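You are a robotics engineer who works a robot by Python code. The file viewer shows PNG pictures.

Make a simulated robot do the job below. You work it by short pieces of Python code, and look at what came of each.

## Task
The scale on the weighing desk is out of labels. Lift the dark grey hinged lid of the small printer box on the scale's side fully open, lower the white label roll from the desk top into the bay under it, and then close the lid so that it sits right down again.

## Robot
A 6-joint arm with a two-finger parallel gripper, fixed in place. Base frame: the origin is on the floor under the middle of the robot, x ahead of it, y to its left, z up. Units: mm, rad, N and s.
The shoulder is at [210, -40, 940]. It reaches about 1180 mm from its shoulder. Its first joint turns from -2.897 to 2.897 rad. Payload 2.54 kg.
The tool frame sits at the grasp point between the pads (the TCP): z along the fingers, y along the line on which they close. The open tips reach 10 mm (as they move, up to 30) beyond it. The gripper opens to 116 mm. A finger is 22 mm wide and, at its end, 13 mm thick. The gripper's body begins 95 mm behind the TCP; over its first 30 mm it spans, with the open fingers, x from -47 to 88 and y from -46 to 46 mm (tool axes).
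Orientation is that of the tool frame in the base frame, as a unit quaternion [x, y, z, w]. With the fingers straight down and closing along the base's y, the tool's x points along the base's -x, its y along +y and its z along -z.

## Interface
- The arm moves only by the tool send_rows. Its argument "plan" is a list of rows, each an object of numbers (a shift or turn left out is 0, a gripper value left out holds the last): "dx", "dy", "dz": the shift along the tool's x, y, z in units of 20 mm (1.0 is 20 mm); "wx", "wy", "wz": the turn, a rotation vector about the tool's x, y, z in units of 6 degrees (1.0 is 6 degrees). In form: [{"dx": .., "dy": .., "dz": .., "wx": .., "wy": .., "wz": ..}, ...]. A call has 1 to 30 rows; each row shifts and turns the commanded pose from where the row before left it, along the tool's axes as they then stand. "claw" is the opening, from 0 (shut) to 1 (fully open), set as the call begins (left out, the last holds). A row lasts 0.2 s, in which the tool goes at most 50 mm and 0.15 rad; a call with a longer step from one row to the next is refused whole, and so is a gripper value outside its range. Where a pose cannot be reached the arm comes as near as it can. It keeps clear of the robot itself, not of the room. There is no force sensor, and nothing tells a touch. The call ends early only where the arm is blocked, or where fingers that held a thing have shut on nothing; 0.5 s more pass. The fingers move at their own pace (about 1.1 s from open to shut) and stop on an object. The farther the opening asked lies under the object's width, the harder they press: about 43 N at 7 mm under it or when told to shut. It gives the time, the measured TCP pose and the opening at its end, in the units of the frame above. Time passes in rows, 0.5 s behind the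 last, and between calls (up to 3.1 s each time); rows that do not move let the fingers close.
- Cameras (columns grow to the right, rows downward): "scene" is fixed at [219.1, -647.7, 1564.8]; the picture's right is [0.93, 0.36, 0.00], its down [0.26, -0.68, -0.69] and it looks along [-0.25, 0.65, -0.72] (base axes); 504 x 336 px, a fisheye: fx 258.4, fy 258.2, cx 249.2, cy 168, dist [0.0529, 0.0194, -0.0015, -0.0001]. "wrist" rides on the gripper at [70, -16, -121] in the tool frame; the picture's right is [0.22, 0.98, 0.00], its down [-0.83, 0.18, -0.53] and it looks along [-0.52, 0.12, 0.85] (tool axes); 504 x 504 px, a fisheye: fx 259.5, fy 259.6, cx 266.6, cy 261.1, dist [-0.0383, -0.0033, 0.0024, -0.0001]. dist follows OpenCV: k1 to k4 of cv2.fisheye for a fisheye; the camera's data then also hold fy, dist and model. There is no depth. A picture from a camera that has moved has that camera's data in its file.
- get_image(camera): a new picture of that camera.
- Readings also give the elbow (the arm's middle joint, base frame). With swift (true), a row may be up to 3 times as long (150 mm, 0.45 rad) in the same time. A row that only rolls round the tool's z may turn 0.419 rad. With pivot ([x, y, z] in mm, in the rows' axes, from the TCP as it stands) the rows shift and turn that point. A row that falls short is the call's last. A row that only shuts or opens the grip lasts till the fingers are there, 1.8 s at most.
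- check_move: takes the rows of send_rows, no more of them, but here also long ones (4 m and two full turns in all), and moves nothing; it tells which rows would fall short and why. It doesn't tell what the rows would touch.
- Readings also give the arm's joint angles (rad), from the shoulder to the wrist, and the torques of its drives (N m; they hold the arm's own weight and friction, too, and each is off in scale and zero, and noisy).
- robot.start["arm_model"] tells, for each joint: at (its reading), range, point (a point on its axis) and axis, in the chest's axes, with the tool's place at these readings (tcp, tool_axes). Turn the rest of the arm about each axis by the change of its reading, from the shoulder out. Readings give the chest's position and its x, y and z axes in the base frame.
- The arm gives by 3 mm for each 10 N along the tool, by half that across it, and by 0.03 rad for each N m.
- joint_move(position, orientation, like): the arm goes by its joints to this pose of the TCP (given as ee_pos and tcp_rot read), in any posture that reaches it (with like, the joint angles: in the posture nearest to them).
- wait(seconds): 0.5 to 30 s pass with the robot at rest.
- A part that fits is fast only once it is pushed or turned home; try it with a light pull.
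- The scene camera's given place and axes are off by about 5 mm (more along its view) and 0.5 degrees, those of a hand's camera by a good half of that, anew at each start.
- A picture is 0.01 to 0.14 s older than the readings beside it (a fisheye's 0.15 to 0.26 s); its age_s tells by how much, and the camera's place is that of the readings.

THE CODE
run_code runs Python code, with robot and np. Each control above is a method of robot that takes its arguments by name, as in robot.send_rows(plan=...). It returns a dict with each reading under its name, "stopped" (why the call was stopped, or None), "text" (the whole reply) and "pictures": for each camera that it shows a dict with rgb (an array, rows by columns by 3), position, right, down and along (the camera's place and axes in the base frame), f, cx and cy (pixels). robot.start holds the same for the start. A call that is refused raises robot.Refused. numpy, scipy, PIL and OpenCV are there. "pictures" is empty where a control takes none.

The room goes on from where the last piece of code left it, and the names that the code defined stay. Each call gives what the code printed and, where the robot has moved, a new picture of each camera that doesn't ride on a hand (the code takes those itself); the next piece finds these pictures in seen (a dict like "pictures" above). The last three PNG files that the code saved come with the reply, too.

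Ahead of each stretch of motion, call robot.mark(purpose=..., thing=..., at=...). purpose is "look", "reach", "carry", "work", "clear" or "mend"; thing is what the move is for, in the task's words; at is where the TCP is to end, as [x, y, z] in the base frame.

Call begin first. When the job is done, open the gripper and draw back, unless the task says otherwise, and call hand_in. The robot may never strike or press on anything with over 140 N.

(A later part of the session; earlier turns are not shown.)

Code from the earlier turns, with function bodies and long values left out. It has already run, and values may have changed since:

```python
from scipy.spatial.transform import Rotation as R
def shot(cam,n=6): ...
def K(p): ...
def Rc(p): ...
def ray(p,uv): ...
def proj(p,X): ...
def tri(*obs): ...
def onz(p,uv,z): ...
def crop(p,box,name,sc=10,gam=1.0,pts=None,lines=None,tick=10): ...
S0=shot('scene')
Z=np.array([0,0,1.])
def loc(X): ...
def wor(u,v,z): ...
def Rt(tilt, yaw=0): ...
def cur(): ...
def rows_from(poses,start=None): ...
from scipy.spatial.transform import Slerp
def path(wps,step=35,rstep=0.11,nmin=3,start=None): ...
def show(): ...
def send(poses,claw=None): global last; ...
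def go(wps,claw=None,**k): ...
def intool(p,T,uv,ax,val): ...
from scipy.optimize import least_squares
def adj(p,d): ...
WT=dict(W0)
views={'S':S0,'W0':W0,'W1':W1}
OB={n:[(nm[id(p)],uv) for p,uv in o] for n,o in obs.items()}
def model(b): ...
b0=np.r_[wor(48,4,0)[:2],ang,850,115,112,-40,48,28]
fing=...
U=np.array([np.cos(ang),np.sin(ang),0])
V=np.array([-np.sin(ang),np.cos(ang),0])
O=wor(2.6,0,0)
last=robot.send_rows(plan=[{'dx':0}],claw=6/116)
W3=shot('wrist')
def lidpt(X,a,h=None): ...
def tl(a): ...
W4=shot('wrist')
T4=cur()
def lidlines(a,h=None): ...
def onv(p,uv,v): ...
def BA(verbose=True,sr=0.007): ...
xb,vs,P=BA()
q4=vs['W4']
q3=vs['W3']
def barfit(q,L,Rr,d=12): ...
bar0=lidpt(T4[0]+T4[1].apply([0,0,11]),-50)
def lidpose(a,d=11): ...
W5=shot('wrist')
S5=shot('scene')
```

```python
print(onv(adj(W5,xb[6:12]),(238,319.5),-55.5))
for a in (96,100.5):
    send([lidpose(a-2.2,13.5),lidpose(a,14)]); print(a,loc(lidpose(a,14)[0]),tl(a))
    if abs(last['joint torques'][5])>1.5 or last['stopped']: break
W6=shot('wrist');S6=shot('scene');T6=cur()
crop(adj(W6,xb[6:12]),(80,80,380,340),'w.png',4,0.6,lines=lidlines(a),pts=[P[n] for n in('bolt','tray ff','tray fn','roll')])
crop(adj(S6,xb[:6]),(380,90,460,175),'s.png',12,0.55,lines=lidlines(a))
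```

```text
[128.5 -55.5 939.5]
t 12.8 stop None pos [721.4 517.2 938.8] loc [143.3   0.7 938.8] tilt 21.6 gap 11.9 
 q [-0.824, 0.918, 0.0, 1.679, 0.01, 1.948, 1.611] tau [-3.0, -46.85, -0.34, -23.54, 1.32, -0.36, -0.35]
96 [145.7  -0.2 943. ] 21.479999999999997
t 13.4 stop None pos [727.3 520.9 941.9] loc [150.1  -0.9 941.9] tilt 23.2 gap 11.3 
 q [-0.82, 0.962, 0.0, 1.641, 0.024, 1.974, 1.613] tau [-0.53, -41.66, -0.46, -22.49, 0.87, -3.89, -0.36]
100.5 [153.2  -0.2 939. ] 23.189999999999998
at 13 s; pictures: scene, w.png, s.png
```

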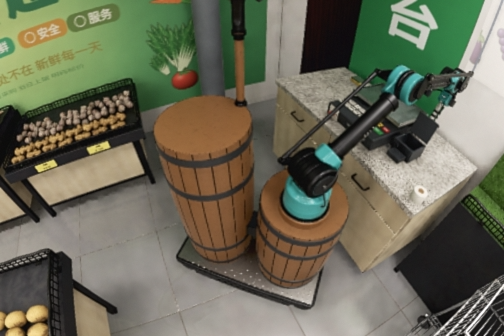

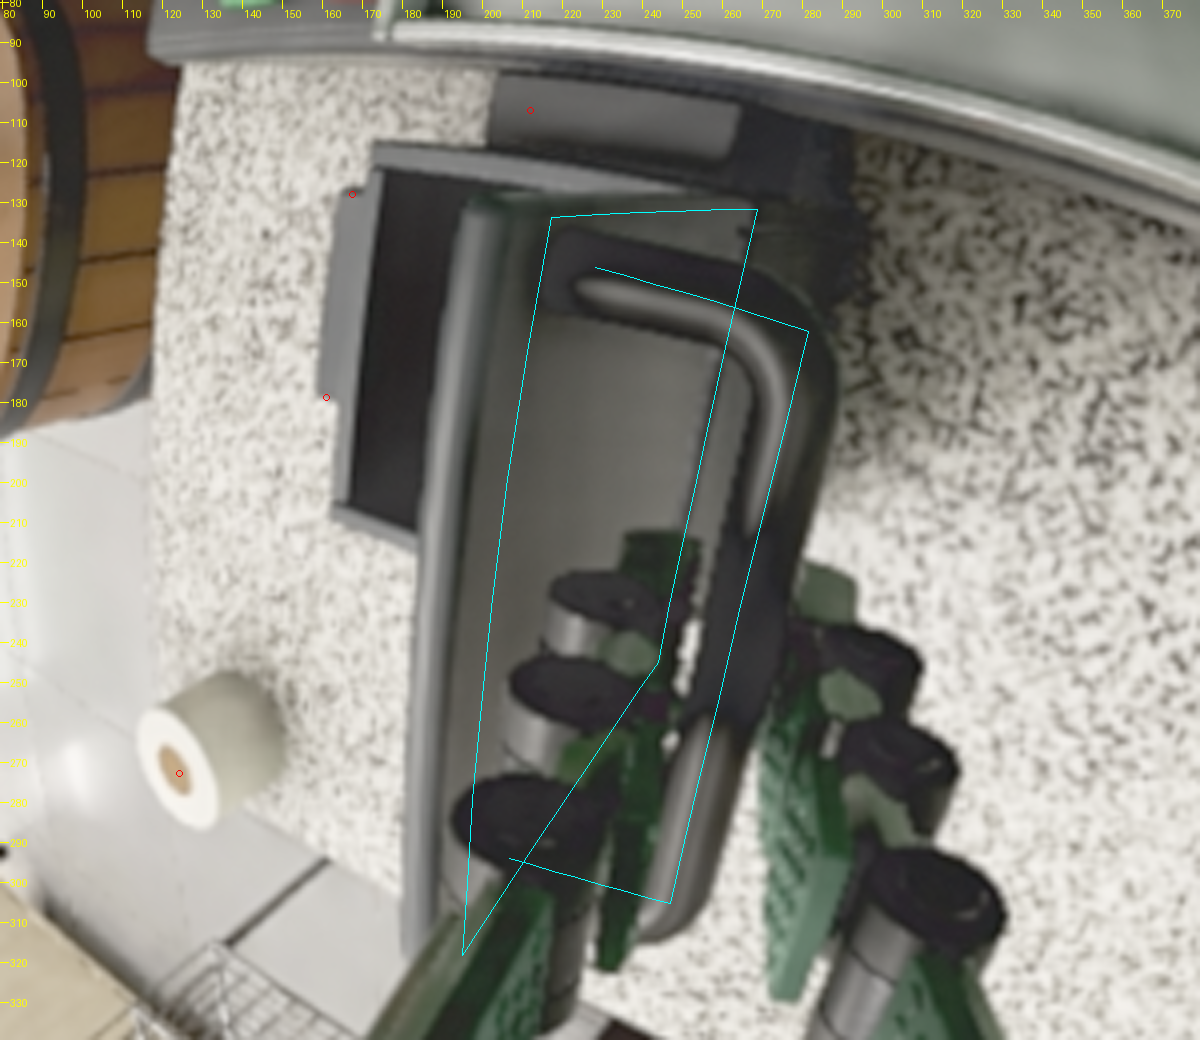

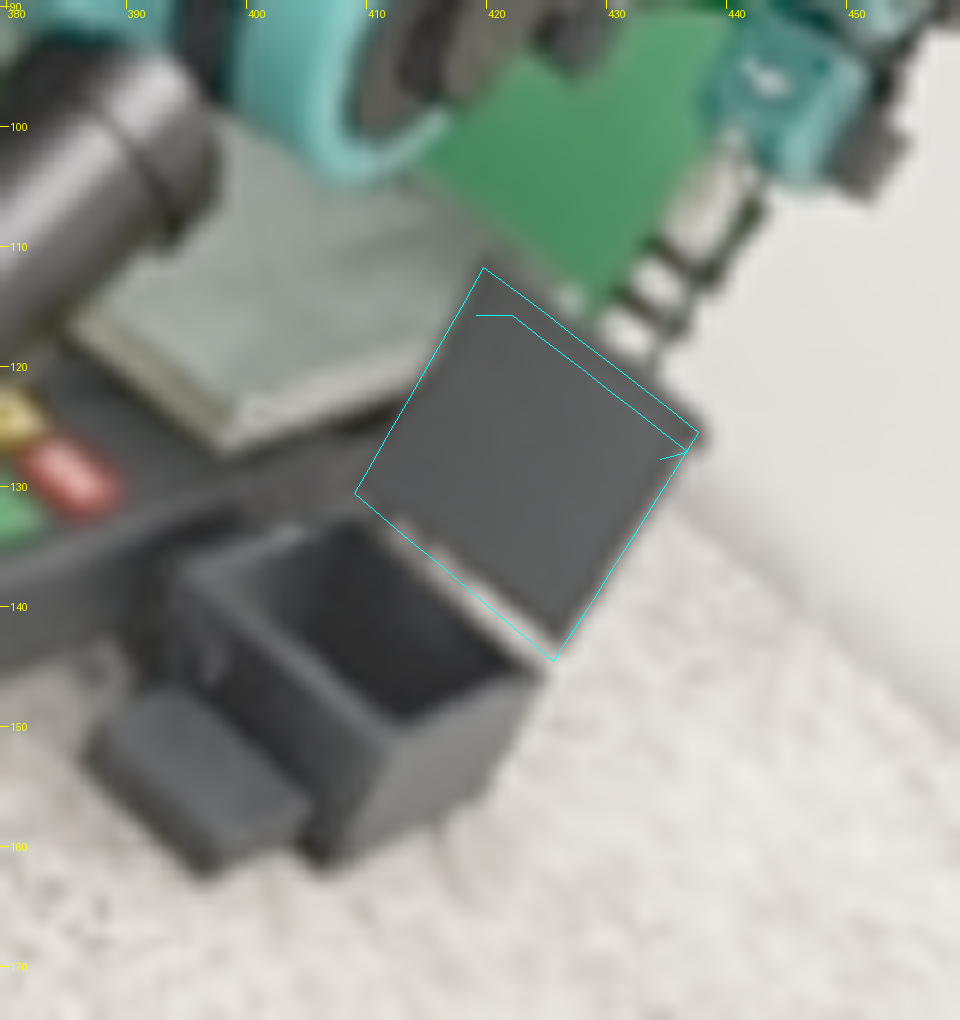

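```python
views['W5']=W5;views['W6']=W6
for n,uv in {'tray ff':(162.7,126.5),'tray fn':(156.3,179),'roll':(121,275.5)}.items(): OB[n].append(('W5',uv))
for n,uv in {'tray ff':(165,127.3),'tray fn':(158.5,178.3),'roll':(123.2,272.2)}.items(): OB[n].append(('W6',uv))
OB['rim ff']=[('W4',(197.5,118.8)),('W5',(174.3,115)),('W6',(172.7,115.7))]
OB['rim fn']=[('W4',(183,232.5)),('W5',(164,211.3)),('W6',(162.2,208.7))]
OB['in ff']=[('W4',(202,127)),('W5',(177,121.5)),('W6',(175.3,121.8))]
OB['in fn']=[('W4',(189,227.3)),('W5',(168.3,208)),('W6',(166.5,205.7))]
xb,vs,P=BA()
wt=adj(WT,xb[6:12])
def tx(uv,x): d=ray(wt,uv); return (wt['position']+d*(x-wt['position'][0])/d[0]).round(1)
for x in (11,14):
    print(x,[(tx(a,x),tx(b,x)) for a,b in [((190.5,225),(335,250)),((175.5,247),(347,276)),((156,277),(363,311))]])
q=vs['W0']; c=P['roll']
print([np.linalg.norm(onz(q,uv,c[2])-c).round(1) for uv in [(232.3,241),(257.7,242),(244,229.6),(245.5,253.3)]])
print('lid edge',onv(vs['W6'],(204.5,131),58),onv(vs['W6'],(179.7,318),-58),'bar',onv(vs['W6'],(241,315),-55.5),barfit(vs['W6'],[(264,185),(260,205),(243,295)],[(287,187),(282,210),(259.5,295)]))
def circ(c,r): return [c+r*np.array([np.cos(t),np.sin(t),0]) for t in np.linspace(0,2*np.pi,25)]
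crop(vs['W2'],(85,295,155,370),'w.png',12,1,lines=[circ(c,29),circ(c-56*Z,29)])
crop(vs['W6'],(100,235,165,300),'w2.png',12,1,lines=[circ(c,29),circ(c-56*Z,29)])
crop(S0,(390,10,460,100),'s.png',11,0.6)
```

```text
cost 32.54492975058962 scene [ 0.456  1.666  0.716 -0.004  0.001  0.006] wrist [ 2.841 -0.066  2.07  -0.001  0.001 -0.002] tips [ 9.  27.6]
box [646.26 440.81   0.79 841.53 115.31 115.43 -38.88  50.18  29.63] 45.01553067901823
[[-0.011 -0.144  0.1    0.003 -0.001 -0.004]
 [ 0.131  0.176  0.484  0.002 -0.    -0.002]
 [ 0.136  0.758 -1.874 -0.004 -0.006 -0.002]
 [ 0.064 -0.535  0.096  0.001 -0.001 -0.001]
 [-0.56  -0.313  1.428  0.001  0.006  0.002]
 [ 0.348  0.022 -0.514 -0.002  0.003  0.002]
 [ 0.276  0.176  0.054 -0.003  0.003  0.003]]
lid fn [-21.6 -57.8 841.5] [[1.1, -0.1], [0.2, 0.7], [-1.0, -0.5]]
lid ff [-21.5  57.6 841.5] [[0.1, 0.2], [0.3, -0.1], [-0.1, 0.3], [0.1, -0.1]]
lid bn [ 93.8 -57.9 841.5] [[-0.2, -0.1], [0.1, -0.3], [0.1, 0.2]]
lid bf [ 93.8  57.5 841.5] [[-0.2, -0.7], [0.1, 0.2], [0.4, -0.2], [-0.4, -0.1]]
foot near [ -2.8 -50.3 841.5] [[-0.8, 0.5], [-0.5, -0.6], [0.1, 0.7], [0.4, -0.2]]
foot far [ -2.7  50.  841.5] [[-0.7, 0.7], [-0.0, -0.4], [0.6, 0.4], [0.3, -0.7]]
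bar near [ -2.8 -48.3 871.2] [[-0.2, 0.3], [-0.1, -0.9], [0.6, 0.8], [-0.0, 0.4]]
bar far [ -2.7  48.  871.2] [[-1.0, 0.5], [-0.4, -2.1], [0.1, 1.4], [-0.5, 0.5]]
red [-31.2 119.  837. ] [[-0.3, 0.5], [-0.3, -0.4], [0.1, 0.1], [0.4, -0.5], [-0.3, 0.6]]
tray fn [-76.5 -38.9 785.9] [[1.1, -0.2], [-0.2, 1.2], [-0.4, -0.0], [-0.3, -0.0], [-0.1, -0.1], [0.4, -0.2], [0.1, -0.3]]
tray ff [-75.8  37.1 785.3] [[-0.4, -0.5], [0.2, 0.1], [0.2, 0.4], [-0.4, 0.0], [0.1, -0.2], [0.2, -0.0], [0.0, 0.1]]
bolt [-21.8  73.  763.2] [[0.5, -0.1], [0.3, 0.3], [-0.4, -0.3], [0.1, -0.0], [0.1, 0.4]]
roll [-148.1 -230.3  809.1] [[-0.8, 0.1], [-0.1, -0.6], [0.3, 0.0], [0.5, 0.3], [-0.1, -0.3], [-0.2, 0.3], [-0.1, -0.0]]
desk back [ 395.3 -284.3  759.1] [[-0.6, 0.6], [0.0, -0.1], [-0.0, -0.2], [0.3, -0.4], [-0.1, 0.8]]
bolt2 [263.6  73.4 756.8] [[-0.1, -0.5], [-0.2, 0.8], [0.2, -0.3]]
rim ff [-19.6  57.7 833.6] [[-0.0, 0.4], [-0.1, -0.3], [0.1, -0.1]]
rim fn [-19.6 -57.7 834.4] [[0.2, -0.7], [-0.3, 0.4], [-0.0, 0.4]]
in ff [-13.9  50.7 834. ] [[-0.0, 0.2], [0.0, -0.2], [-0.0, 0.0]]
in fn [-14.1 -52.  832.8] [[-0.0, -0.0], [0.0, 0.1], [-0.0, -0.1]]
11 [(array([ 11. , -38.4,  -3. ]), array([11. , 39. ,  0.8])), (array([ 11. , -39.3, -26. ]), array([ 11. ,  39.3, -23.5])), (array([ 11. , -40.1, -48.3]), array([ 11. ,  40.2, -47.5]))]
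14 [(array([ 14. , -37.1,  -8.9]), array([14. , 36.3, -5.3])), (array([ 14. , -37.9, -30.7]), array([ 14. ,  36.7, -28.4])), (array([ 14. , -38.7, -51.9]), array([ 14. ,  37.5, -51.1]))]
[np.float64(30.3), np.float64(31.8), np.float64(31.2), np.float64(34.1)]
lid edge [115.9  58.  957.4] [112.1 -58.  960.1] bar [144.8 -55.5 933.9] (array([ 185.9,   68.4, 1056. ]), np.float64(-17.29), np.float64(138.1), np.float64(144.9), np.float64(924.1))
at 13 s; pictures: w.png, w2.png, s.png
```

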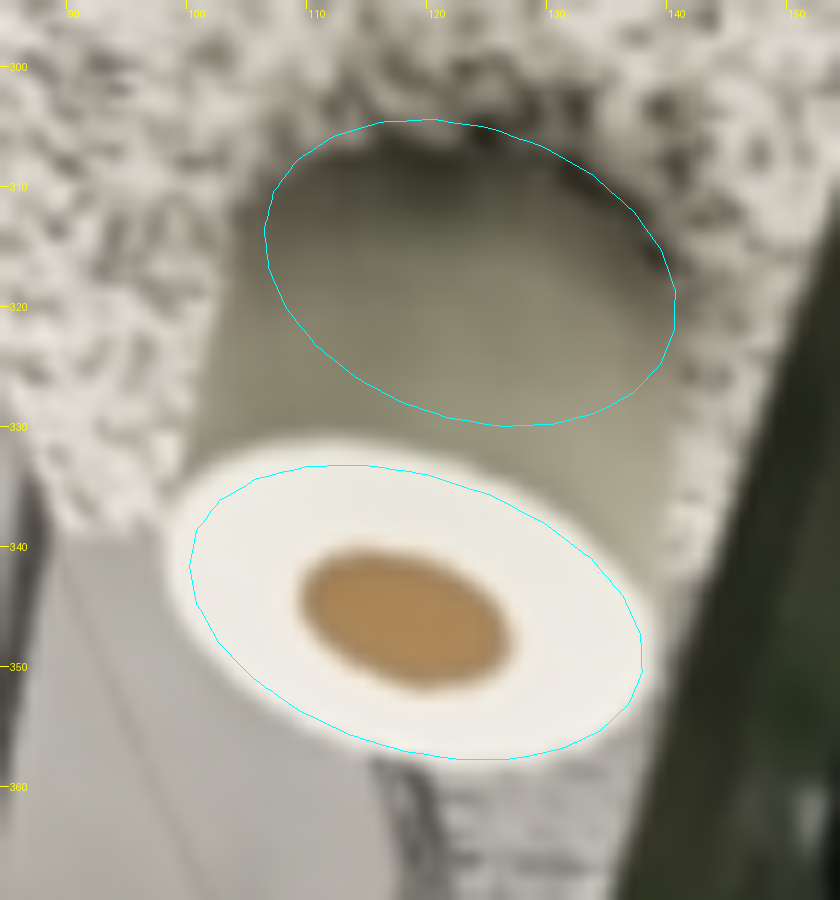

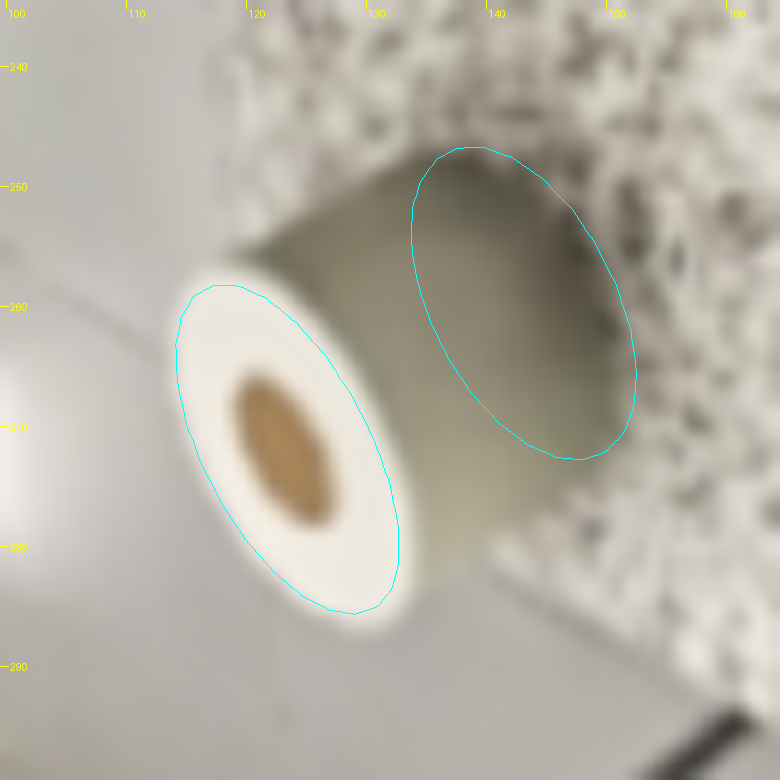

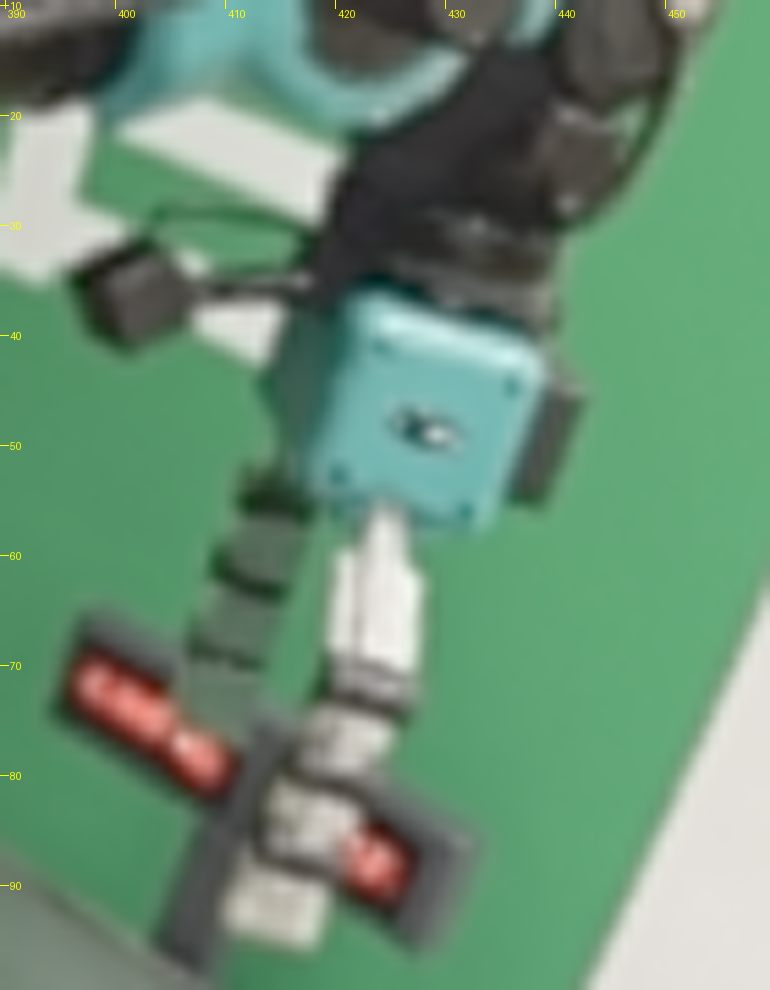

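```python
p,r=cur(); Topen=(p+r.apply([0,-0.5,0]),r)
out=Topen[0]-r.apply([0,0,70])
robot.mark(purpose='clear',thing='printer lid',at=list(out))
last=robot.send_rows(plan=[{'dx':0}],claw=21/116); show()
W7=shot('wrist');T7=cur()
crop(adj(W7,xb[6:12]),(80,80,380,340),'w.png',4,0.6,lines=lidlines(99))
pl=path([(out,Rt(17))])
print(robot.check_move(plan=rows_from(pl))['text'])
```

```text
t 14.2 stop None pos [730.3 527.2 946.6] loc [156.6   1.4 946.6] tilt 23.2 gap 20.7 
 q [-0.82, 0.983, 0.0, 1.606, 0.023, 1.972, 1.606] tau [0.32, -43.71, -0.8, -15.4, 0.16, 0.16, -0.18]
every row is in reach
at 14 s; pictures: scene, w.png
```

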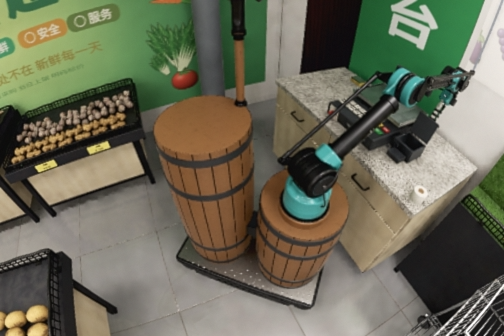

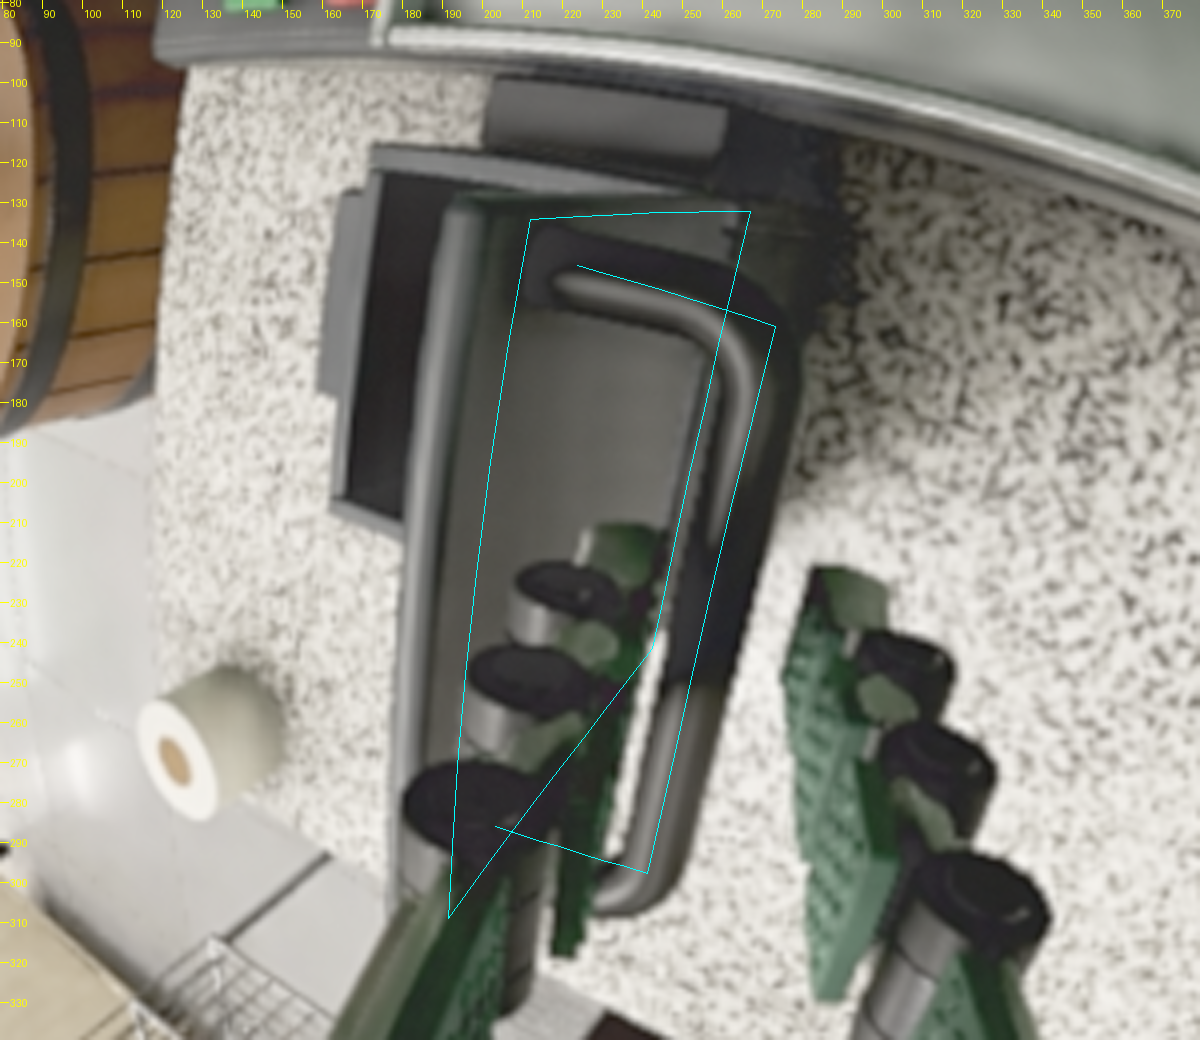

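```python
Rr=Rt(0,45)*R.from_rotvec([0,np.radians(-8),0]); print(Rr.as_matrix().round(2), 'body leans to', (-Rr.as_matrix()[:,2])@U,(-Rr.as_matrix()[:,2])@V)
p,r=cur()
roll=P['roll'].copy()
grasp=roll-Z*14-Rr.apply([0,0,12]); print(grasp)
mid=Slerp([0,1],R.concatenate([Rt(17),Rr]))(0.45)
pl=path([(p-r.apply([0,0,35]),Rt(22)),(wor(172,-6,1008),Rt(17)),(wor(75,-85,1012),mid)])
print(robot.check_move(plan=rows_from(pl+[(grasp+Z*60,Rr),(grasp,Rr),(wor(37,0,930),Rr),(wor(37,0,812),Rr)]))['text'])
robot.mark(purpose='clear',thing='printer lid',at=list(pl[-1][0]))
send(pl)
W8=shot('wrist');S8=shot('scene');T8=cur()
def sq(z,h=51.5): return [wor(37+a*h,b*h,z) for a,b in((-1,-1),(-1,1),(1,1),(1,-1),(-1,-1))]
crop(adj(W8,xb[6:12]),(0,0,504,504),'w2.png',2,0.7,tick=50)
c=proj(W8,wor(50,0,850))[0].astype(int);print(c)
crop(adj(W8,xb[6:12]),(max(c[0]-90,0),max(c[1]-80,0),c[0]+130,c[1]+80),'w.png',5,0.45,lines=[sq(834),sq(763)])
crop(adj(S8,xb[:6]),(380,90,460,175),'s.png',12,0.55,lines=lidlines(97))
```

```text
[[-0.99 -0.    0.14]
 [-0.    1.    0.  ]
 [-0.14 -0.   -0.99]] body leans to -0.0984102434476223 0.09841024344762228
[677.28966687 147.85501864 807.02538216]
every row is in reach
t 16.2 stop None pos [ 733.8  408.1 1011.6] loc [  74.8  -85.2 1011.6] tilt 6.8 gap 20.1 
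 q [-0.74, 0.536, 0.0, 1.745, -0.091, 1.686, 1.166] tau [-0.06, -33.39, -0.74, -15.61, 0.08, 0.13, -0.05]
[314 105]
at 16 s; pictures: scene, w2.png, w.png, s.png
```

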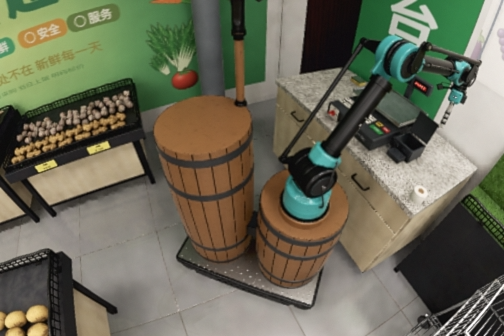

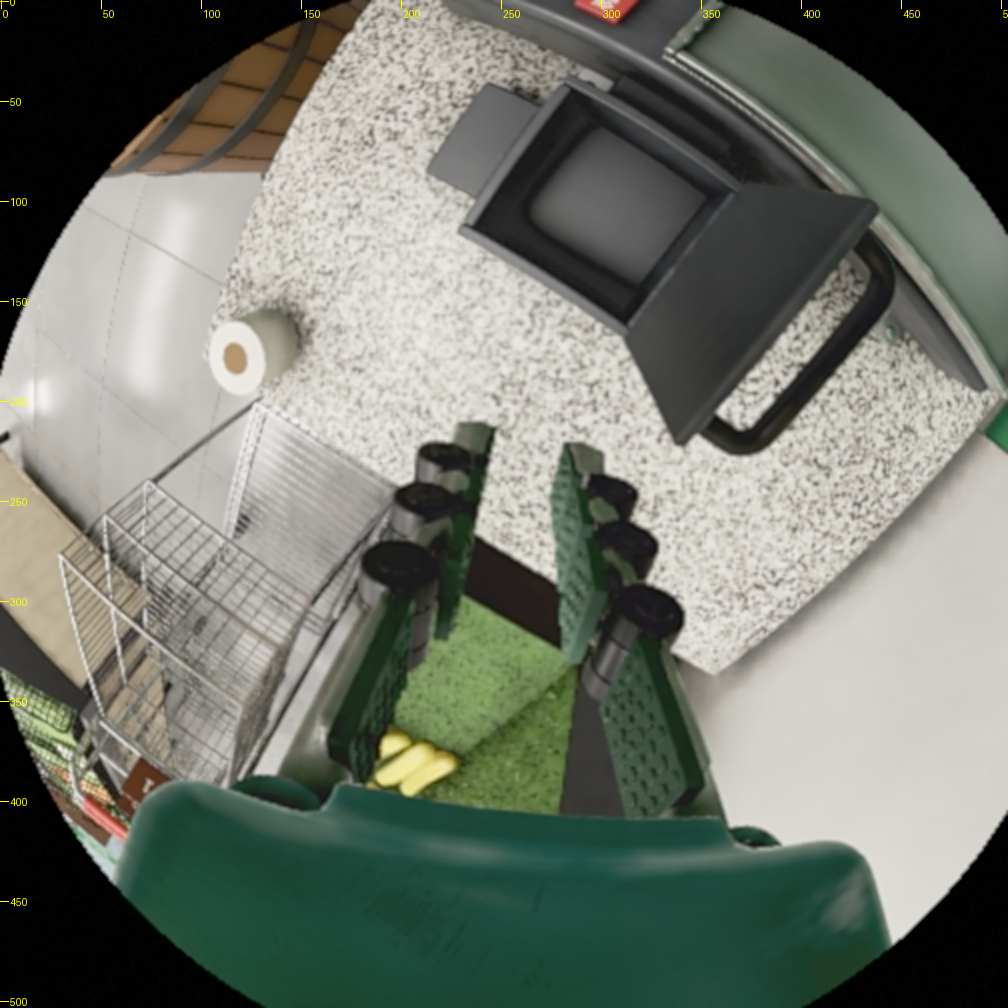

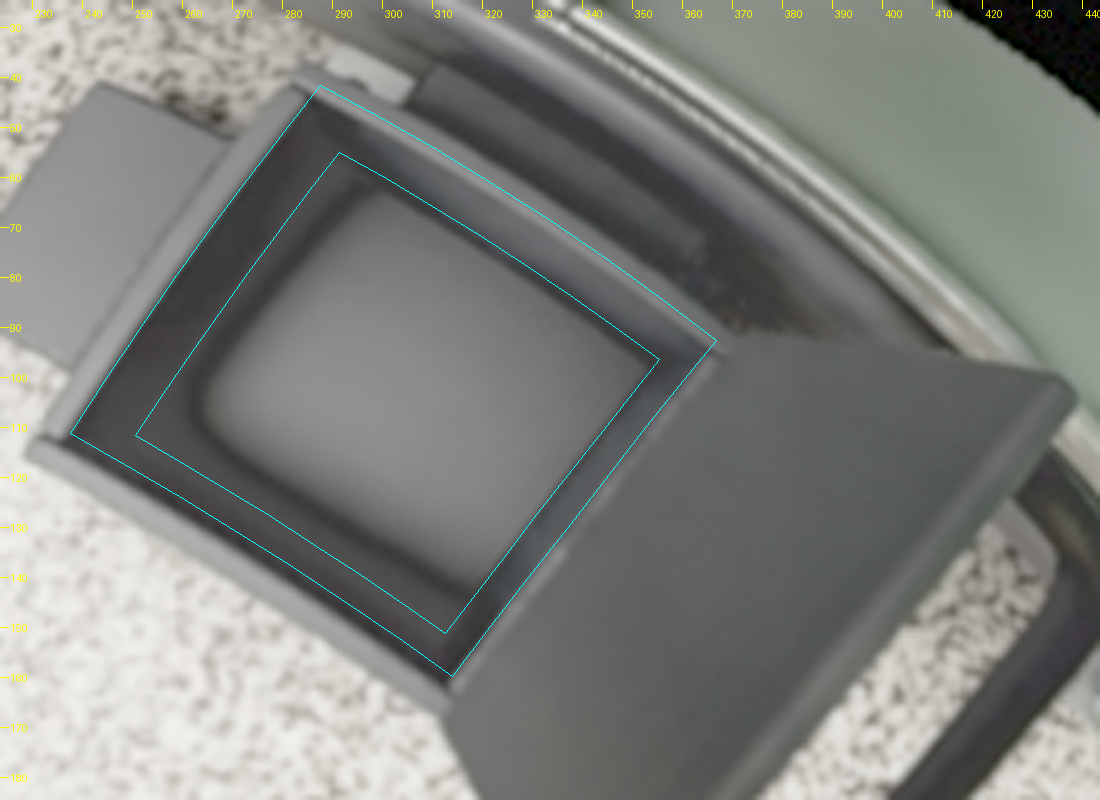

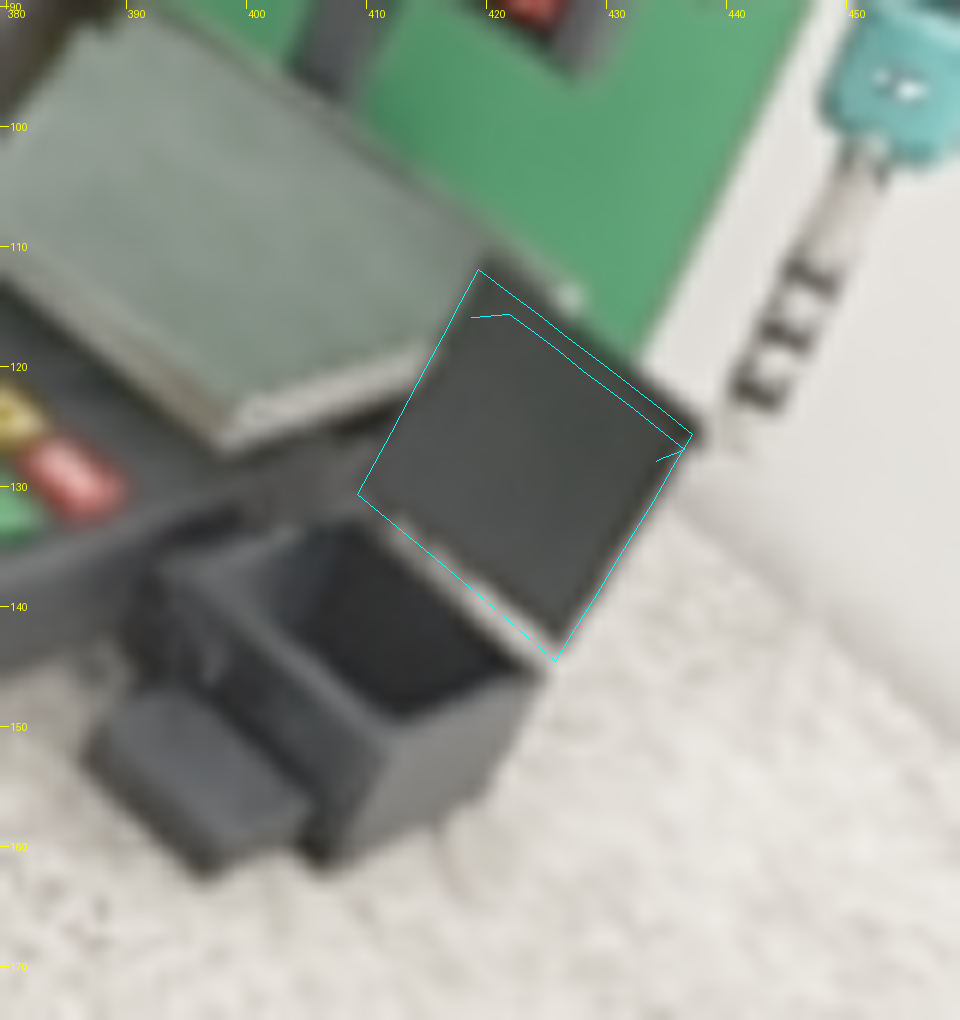

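```python
views['W8']=W8
for n,uv in {'tray ff':(243.5,41.2),'tray fn':(214,84.5),'roll':(117.2,178.7),'desk back':(357.5,337),'rim ff':(284,37.5),'rim fn':(228.3,115),'in ff':(286,44.8),'in fn':(236.5,113),'bolt2':(445.5,166)}.items(): OB[n].append(('W8',uv))
xb,vs,P=BA()
q=vs['W8']
for z in (750,757,763,770,780):
    print(z,[loc(onz(q,uv,z))[:2] for uv in [(277,81),(290,130),(328,78)]])
print('lid top near',onv(q,(339,221),-58),onv(q,(343,222),-58),'far',onv(q,(435,99.5),58),onv(q,(439,104),58))
crop(q,(224,25,400,185),'w.png',6,0.4,lines=[sq(834),sq(760)])
```

```text
cost 38.82938979247407 scene [ 0.421  1.668  0.731 -0.003  0.001  0.006] wrist [ 2.708  0.301  1.879  0.001  0.002 -0.001] tips [ 8.7 27.3]
box [646.18 440.99   0.79 842.02 115.32 115.31 -38.91  50.1   29.61] 45.01897748038843
[[-0.01  -0.13   0.158  0.002 -0.001 -0.003]
 [ 0.081  0.18   0.569  0.001  0.    -0.002]
 [ 0.075  0.731 -1.874 -0.004 -0.005 -0.002]
 [ 0.146 -0.572  0.036  0.001 -0.    -0.001]
 [-1.196 -0.366  1.501  0.001  0.007  0.002]
 [ 0.44   0.096 -0.346 -0.003  0.002  0.003]
 [ 0.442  0.274  0.23  -0.004  0.002  0.004]
 [ 0.462  0.187 -0.506  0.004  0.     0.   ]]
lid fn [-21.5 -57.6 842. ] [[1.1, -0.2], [0.3, 0.7], [-1.1, -0.4]]
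lid ff [-21.5  57.7 842. ] [[0.1, 0.2], [0.3, -0.1], [-0.1, 0.3], [0.2, -0.1]]
lid bn [ 93.8 -57.6 842. ] [[-0.2, -0.1], [0.1, -0.3], [0.2, 0.2]]
lid bf [ 93.9  57.7 842. ] [[-0.2, -0.7], [0.1, 0.2], [0.4, -0.2], [-0.4, -0.1]]
foot near [ -2.7 -50.1 842. ] [[-0.8, 0.5], [-0.5, -0.6], [0.1, 0.7], [0.4, -0.2]]
foot far [ -2.7  50.1 842. ] [[-0.7, 0.7], [-0.1, -0.4], [0.5, 0.4], [0.3, -0.7]]
bar near [ -2.7 -48.1 871.6] [[-0.2, 0.3], [-0.1, -0.9], [0.6, 0.8], [0.0, 0.4]]
bar far [ -2.7  48.1 871.6] [[-1.0, 0.5], [-0.5, -2.1], [0.1, 1.3], [-0.5, 0.4]]
red [-31.3 118.9 838.3] [[-0.3, 0.4], [-0.3, -0.3], [0.1, 0.1], [0.3, -0.5], [-0.2, 0.5]]
tray fn [-76.1 -38.6 786.1] [[1.1, -0.2], [-0.2, 1.2], [-0.3, -0.1], [-0.1, -0.1], [0.4, -0.2], [0.4, -0.3], [-0.0, -0.4], [-0.9, 0.2]]
tray ff [-75.6  37.2 785.2] [[-0.4, -0.4], [0.0, 0.1], [0.1, 0.4], [-0.4, 0.1], [0.6, -0.2], [0.0, -0.1], [-0.2, 0.1], [0.1, -0.1]]
bolt [-21.8  73.2 764.6] [[0.6, -0.0], [0.3, 0.3], [-0.5, -0.3], [0.0, -0.0], [0.2, 0.4]]
roll [-147.8 -230.   809.1] [[-0.8, 0.1], [-0.1, -0.6], [0.2, 0.0], [0.4, 0.3], [-0.0, -0.2], [-0.2, 0.3], [-0.1, -0.0], [0.1, 0.0]]
desk back [ 395.3 -283.8  759.5] [[-0.6, 0.6], [0.1, -0.1], [-0.1, -0.3], [0.2, -0.4], [0.1, 0.8], [-0.1, 0.1]]
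bolt2 [261.6  73.8 759.8] [[-0.1, -0.6], [-0.1, 0.8], [0.2, -0.4], [-0.2, 0.1]]
rim ff [-21.6  57.4 830.5] [[-0.5, 0.4], [-0.0, -0.2], [0.3, -0.1], [0.4, -0.0]]
rim fn [-21.7 -59.4 831.5] [[-0.5, -0.8], [-0.2, 0.4], [0.1, 0.5], [0.5, 0.2]]
in ff [-14.9  50.3 831.9] [[0.0, 0.4], [0.2, -0.1], [0.1, 0.2], [0.0, -0.8]]
in fn [-15.1 -52.8 831.3] [[-0.1, -0.1], [-0.0, 0.0], [-0.0, -0.1], [0.1, 0.2]]
750 [array([-11. ,   9.5]), array([ 45.4, -43.5]), array([44. , 55.1])]
757 [array([-9.8,  9. ]), array([ 45.6, -42.9]), array([44.1, 53.8])]
763 [array([-8.8,  8.7]), array([ 45.7, -42.4]), array([44.2, 52.7])]
770 [array([-7.6,  8.3]), array([ 45.9, -41.9]), array([44.4, 51.4])]
780 [array([-5.9,  7.6]), array([ 46.1, -41.1]), array([44.7, 49.6])]
lid top near [112.  -58.  963.6] [116.4 -58.  959.1] far [111.9  58.  958.4] [116.3  58.  958.1]
at 16 s; pictures: w.png
```

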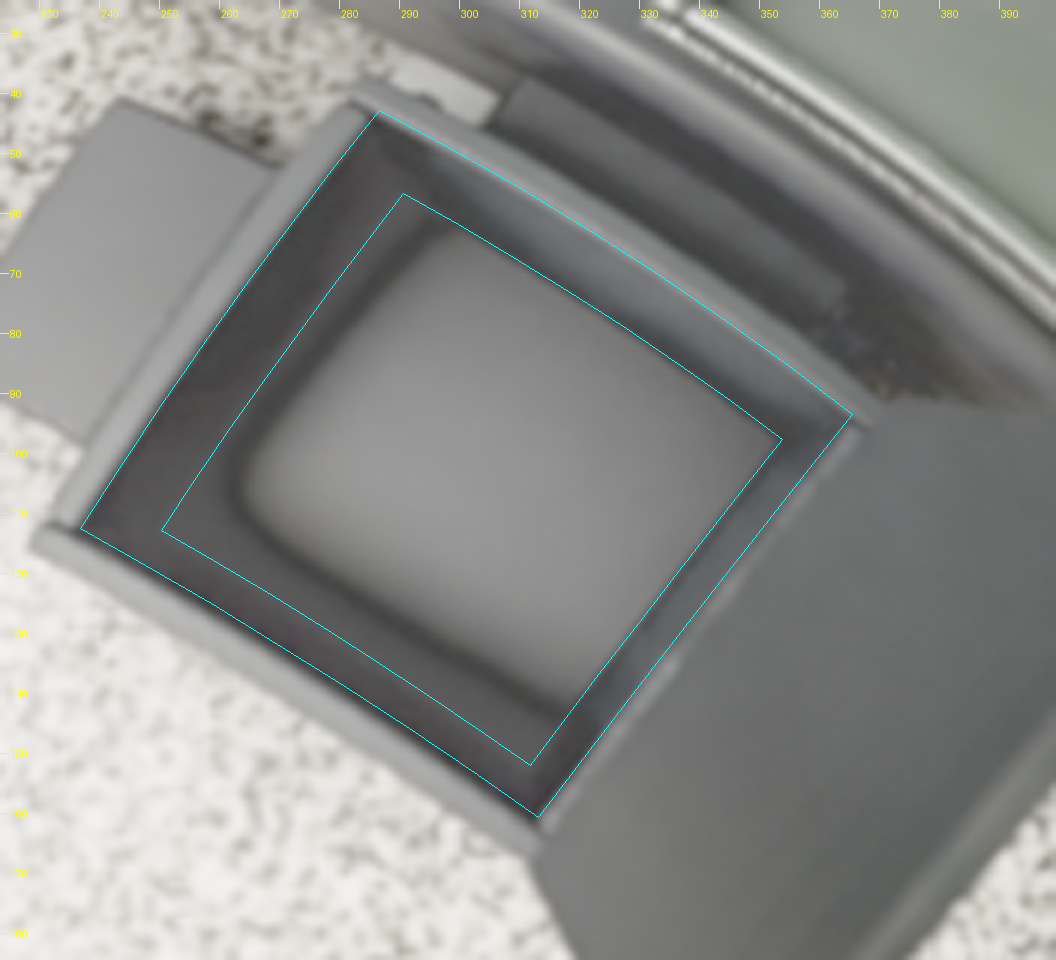

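```python
roll=P['roll'].copy()
grasp=roll-Z*14-Rr.apply([0,0,12]); print(grasp)
robot.mark(purpose='reach',thing='white label roll',at=list(grasp))
go([(grasp+np.array([5,45,115]),Rr),(grasp+Z*50,Rr)],claw=84)
W9=shot('wrist');T9=cur()
crop(adj(W9,xb[6:12]),(140,120,400,340),'w.png',4,1,lines=[circ(roll,31),circ(roll-52*Z,31)],pts=[roll])
crop(adj(W9,xb[6:12]),(0,0,504,504),'w2.png',2,0.7,tick=50)
```

```text
[677.1974775  148.25221466 806.9600093 ]
t 19.0 stop None pos [676.  146.6 857.9] loc [-151.  -229.1  857.9] tilt -5.3 gap 84.0 
 q [-0.408, 0.202, 0.0, 2.34, -0.056, 1.45, 0.41] tau [0.21, -19.25, -0.71, -12.15, 0.15, -0.23, -0.06]
at 19 s; pictures: scene, w.png, w2.png
```

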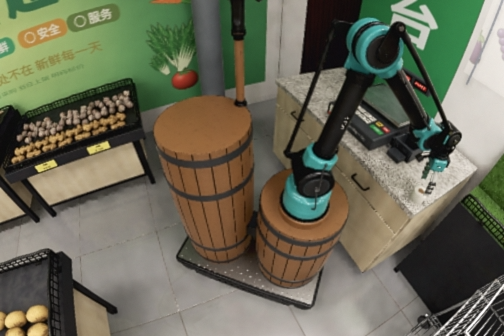

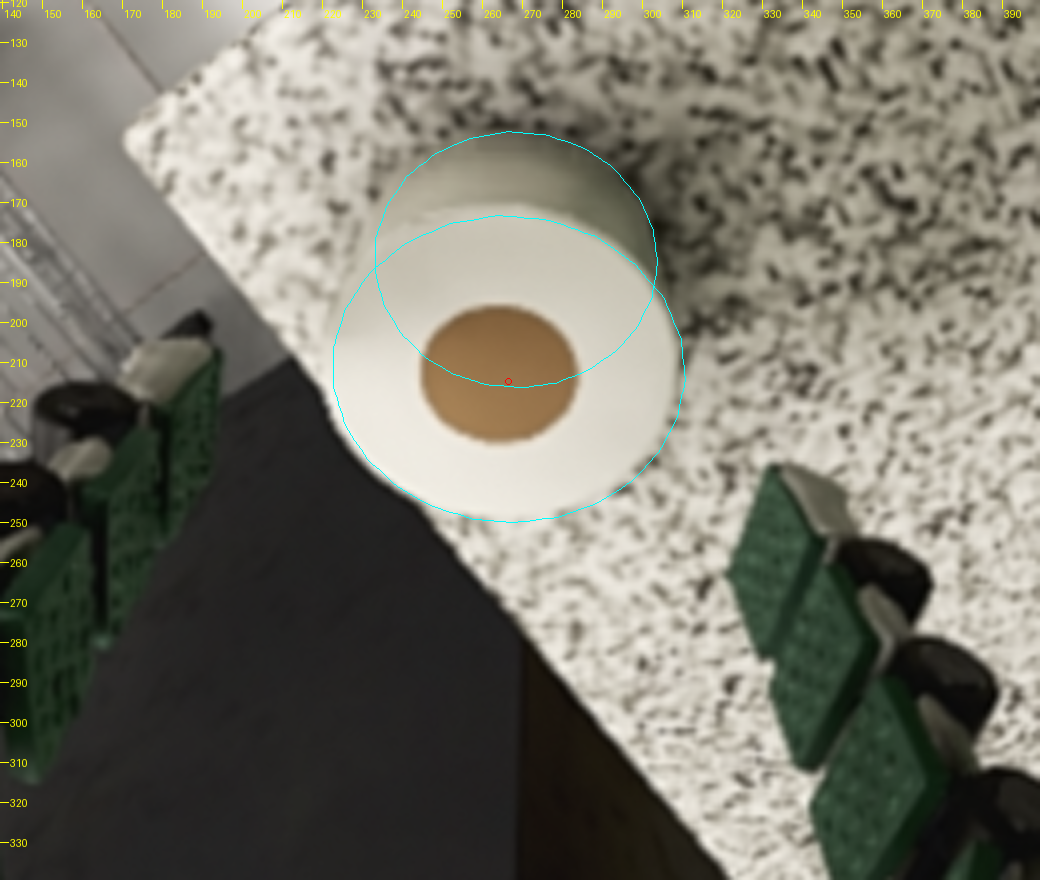

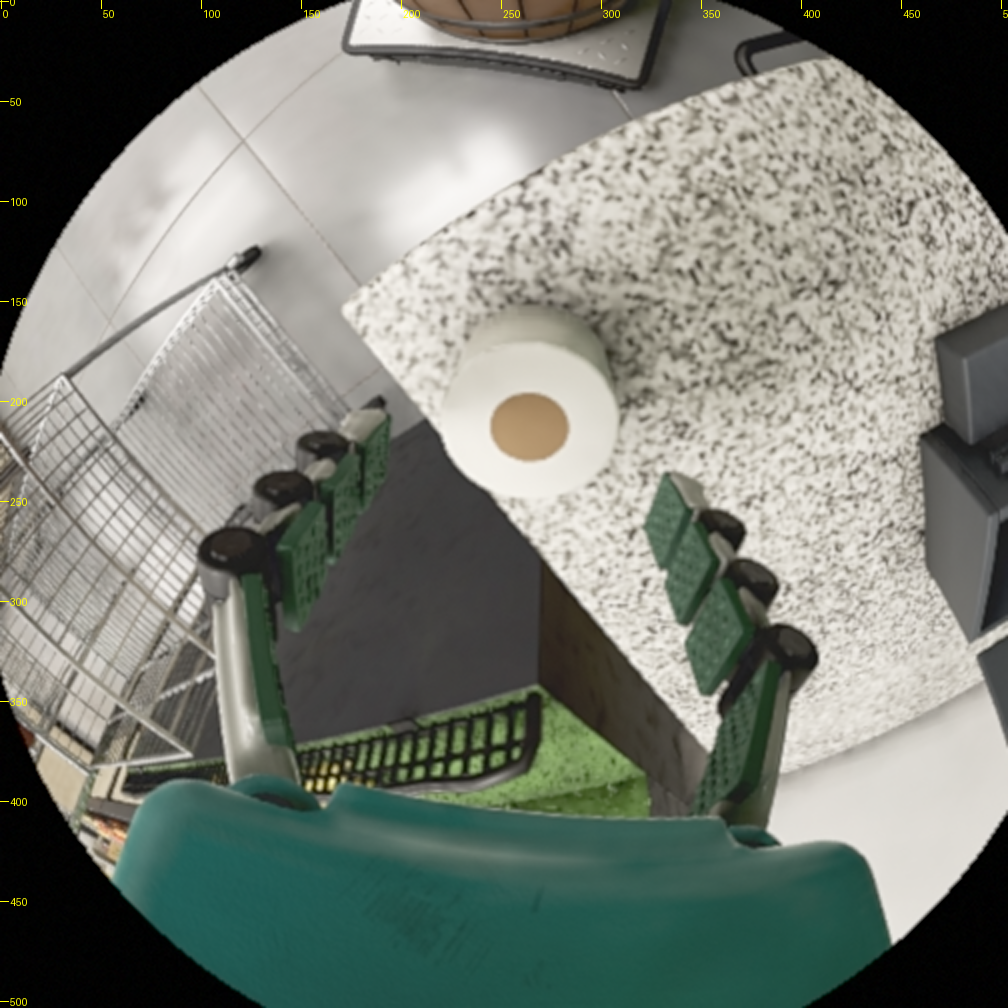

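```python
roll=onz(adj(W9,xb[6:12]),(264.3,213),809.3); print(roll)
grasp=roll-Z*14-Rr.apply([0,0,12])
robot.mark(purpose='reach',thing='white label roll',at=list(grasp))
go([(grasp,Rr)]); print(grasp)
last=robot.send_rows(plan=[{'dx':0}],claw=56/116); show()
W10=shot('wrist');T10=cur();S10=shot('scene')
crop(adj(W10,xb[6:12]),(140,120,400,340),'w.png',4,1,lines=[circ(roll,31),circ(roll-50*Z,31)],pts=[roll])
crop(S10,(390,150,460,225),'s.png',12,1)
```

```text
[677.7 146.4 809.3]
t 20.3 stop None pos [678.1 147.6 808.8] loc [-148.8 -229.9  808.8] tilt -5.7 gap 84.0 
 q [-0.408, 0.302, 0.0, 2.489, -0.056, 1.442, 0.412] tau [0.26, -19.94, -0.28, -10.5, 0.19, -0.22, -0.1]
[676.02992316 146.39888914 807.18321682]
t 21.7 stop None pos [677.9 147.6 808.9] loc [-149.  -229.7  808.9] tilt -5.6 gap 62.7 
 q [-0.408, 0.302, 0.0, 2.489, -0.058, 1.443, 0.412] tau [0.31, -21.71, -0.05, -10.98, 0.15, -0.16, -0.03]
at 22 s; pictures: scene, w.png, s.png
```

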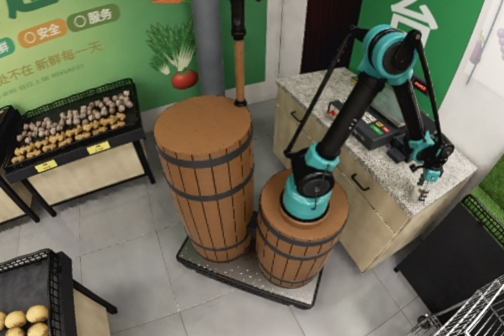

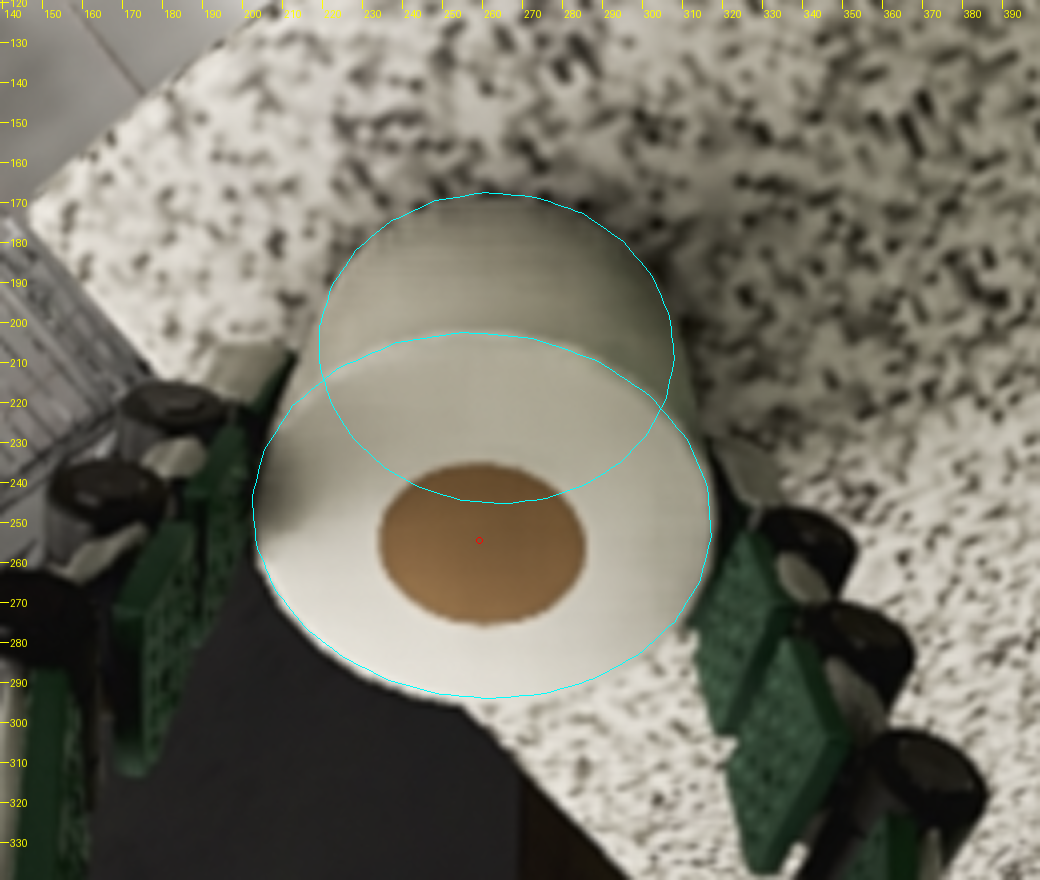

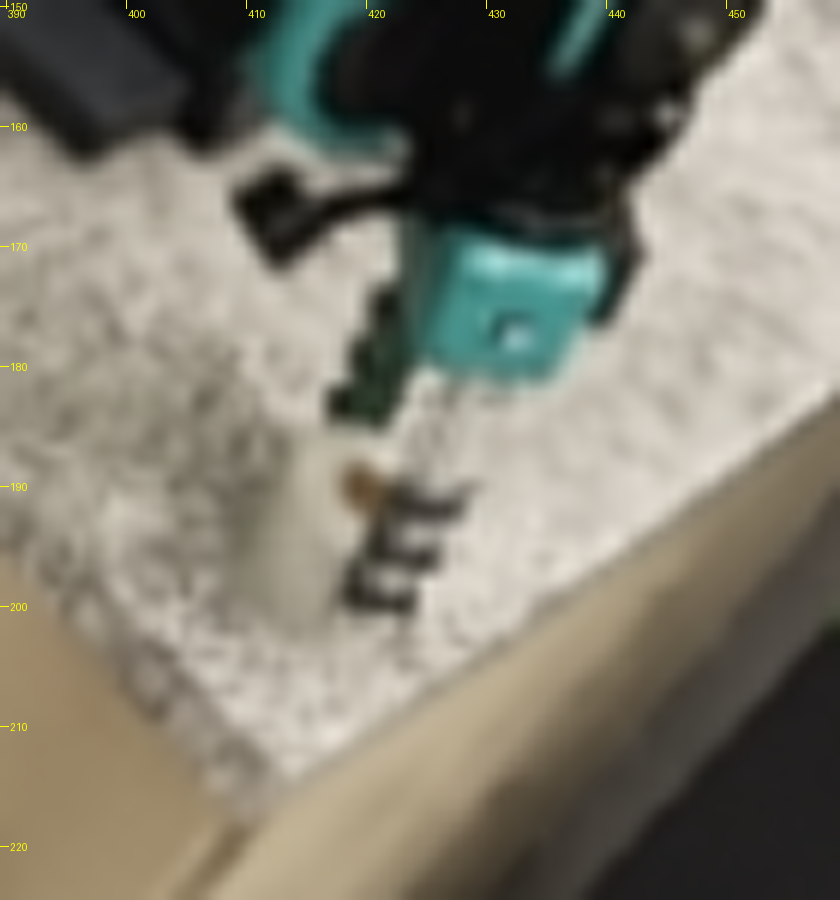

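```python
robot.mark(purpose='carry',thing='white label roll',at=list(wor(36.5,-1,815)))
p,r=cur()
go([(p+Z*35,Rr),(wor(-60,-120,903),Rr),(wor(36,-1,903),Rr)])
W11=shot('wrist');T11=cur();S11=shot('scene')
crop(adj(W11,xb[6:12]),(120,90,420,360),'w.png',4,0.55,lines=[sq(833),sq(765)],pts=[P[n] for n in ('rim ff','rim fn','in ff','in fn','tray ff','tray fn','bolt')])
crop(S11,(380,80,460,175),'s.png',11,0.55)
```

```text
t 25.3 stop None pos [644.8 438.8 904.4] loc [ 33.7  -0.5 904.4] tilt -5.6 gap 62.7 
 q [-0.873, 0.424, 0.0, 2.1, -0.108, 1.482, 0.878] tau [-0.48, -29.15, -0.25, -14.87, -0.06, -0.36, -0.03]
at 25 s; pictures: scene, w.png, s.png
```

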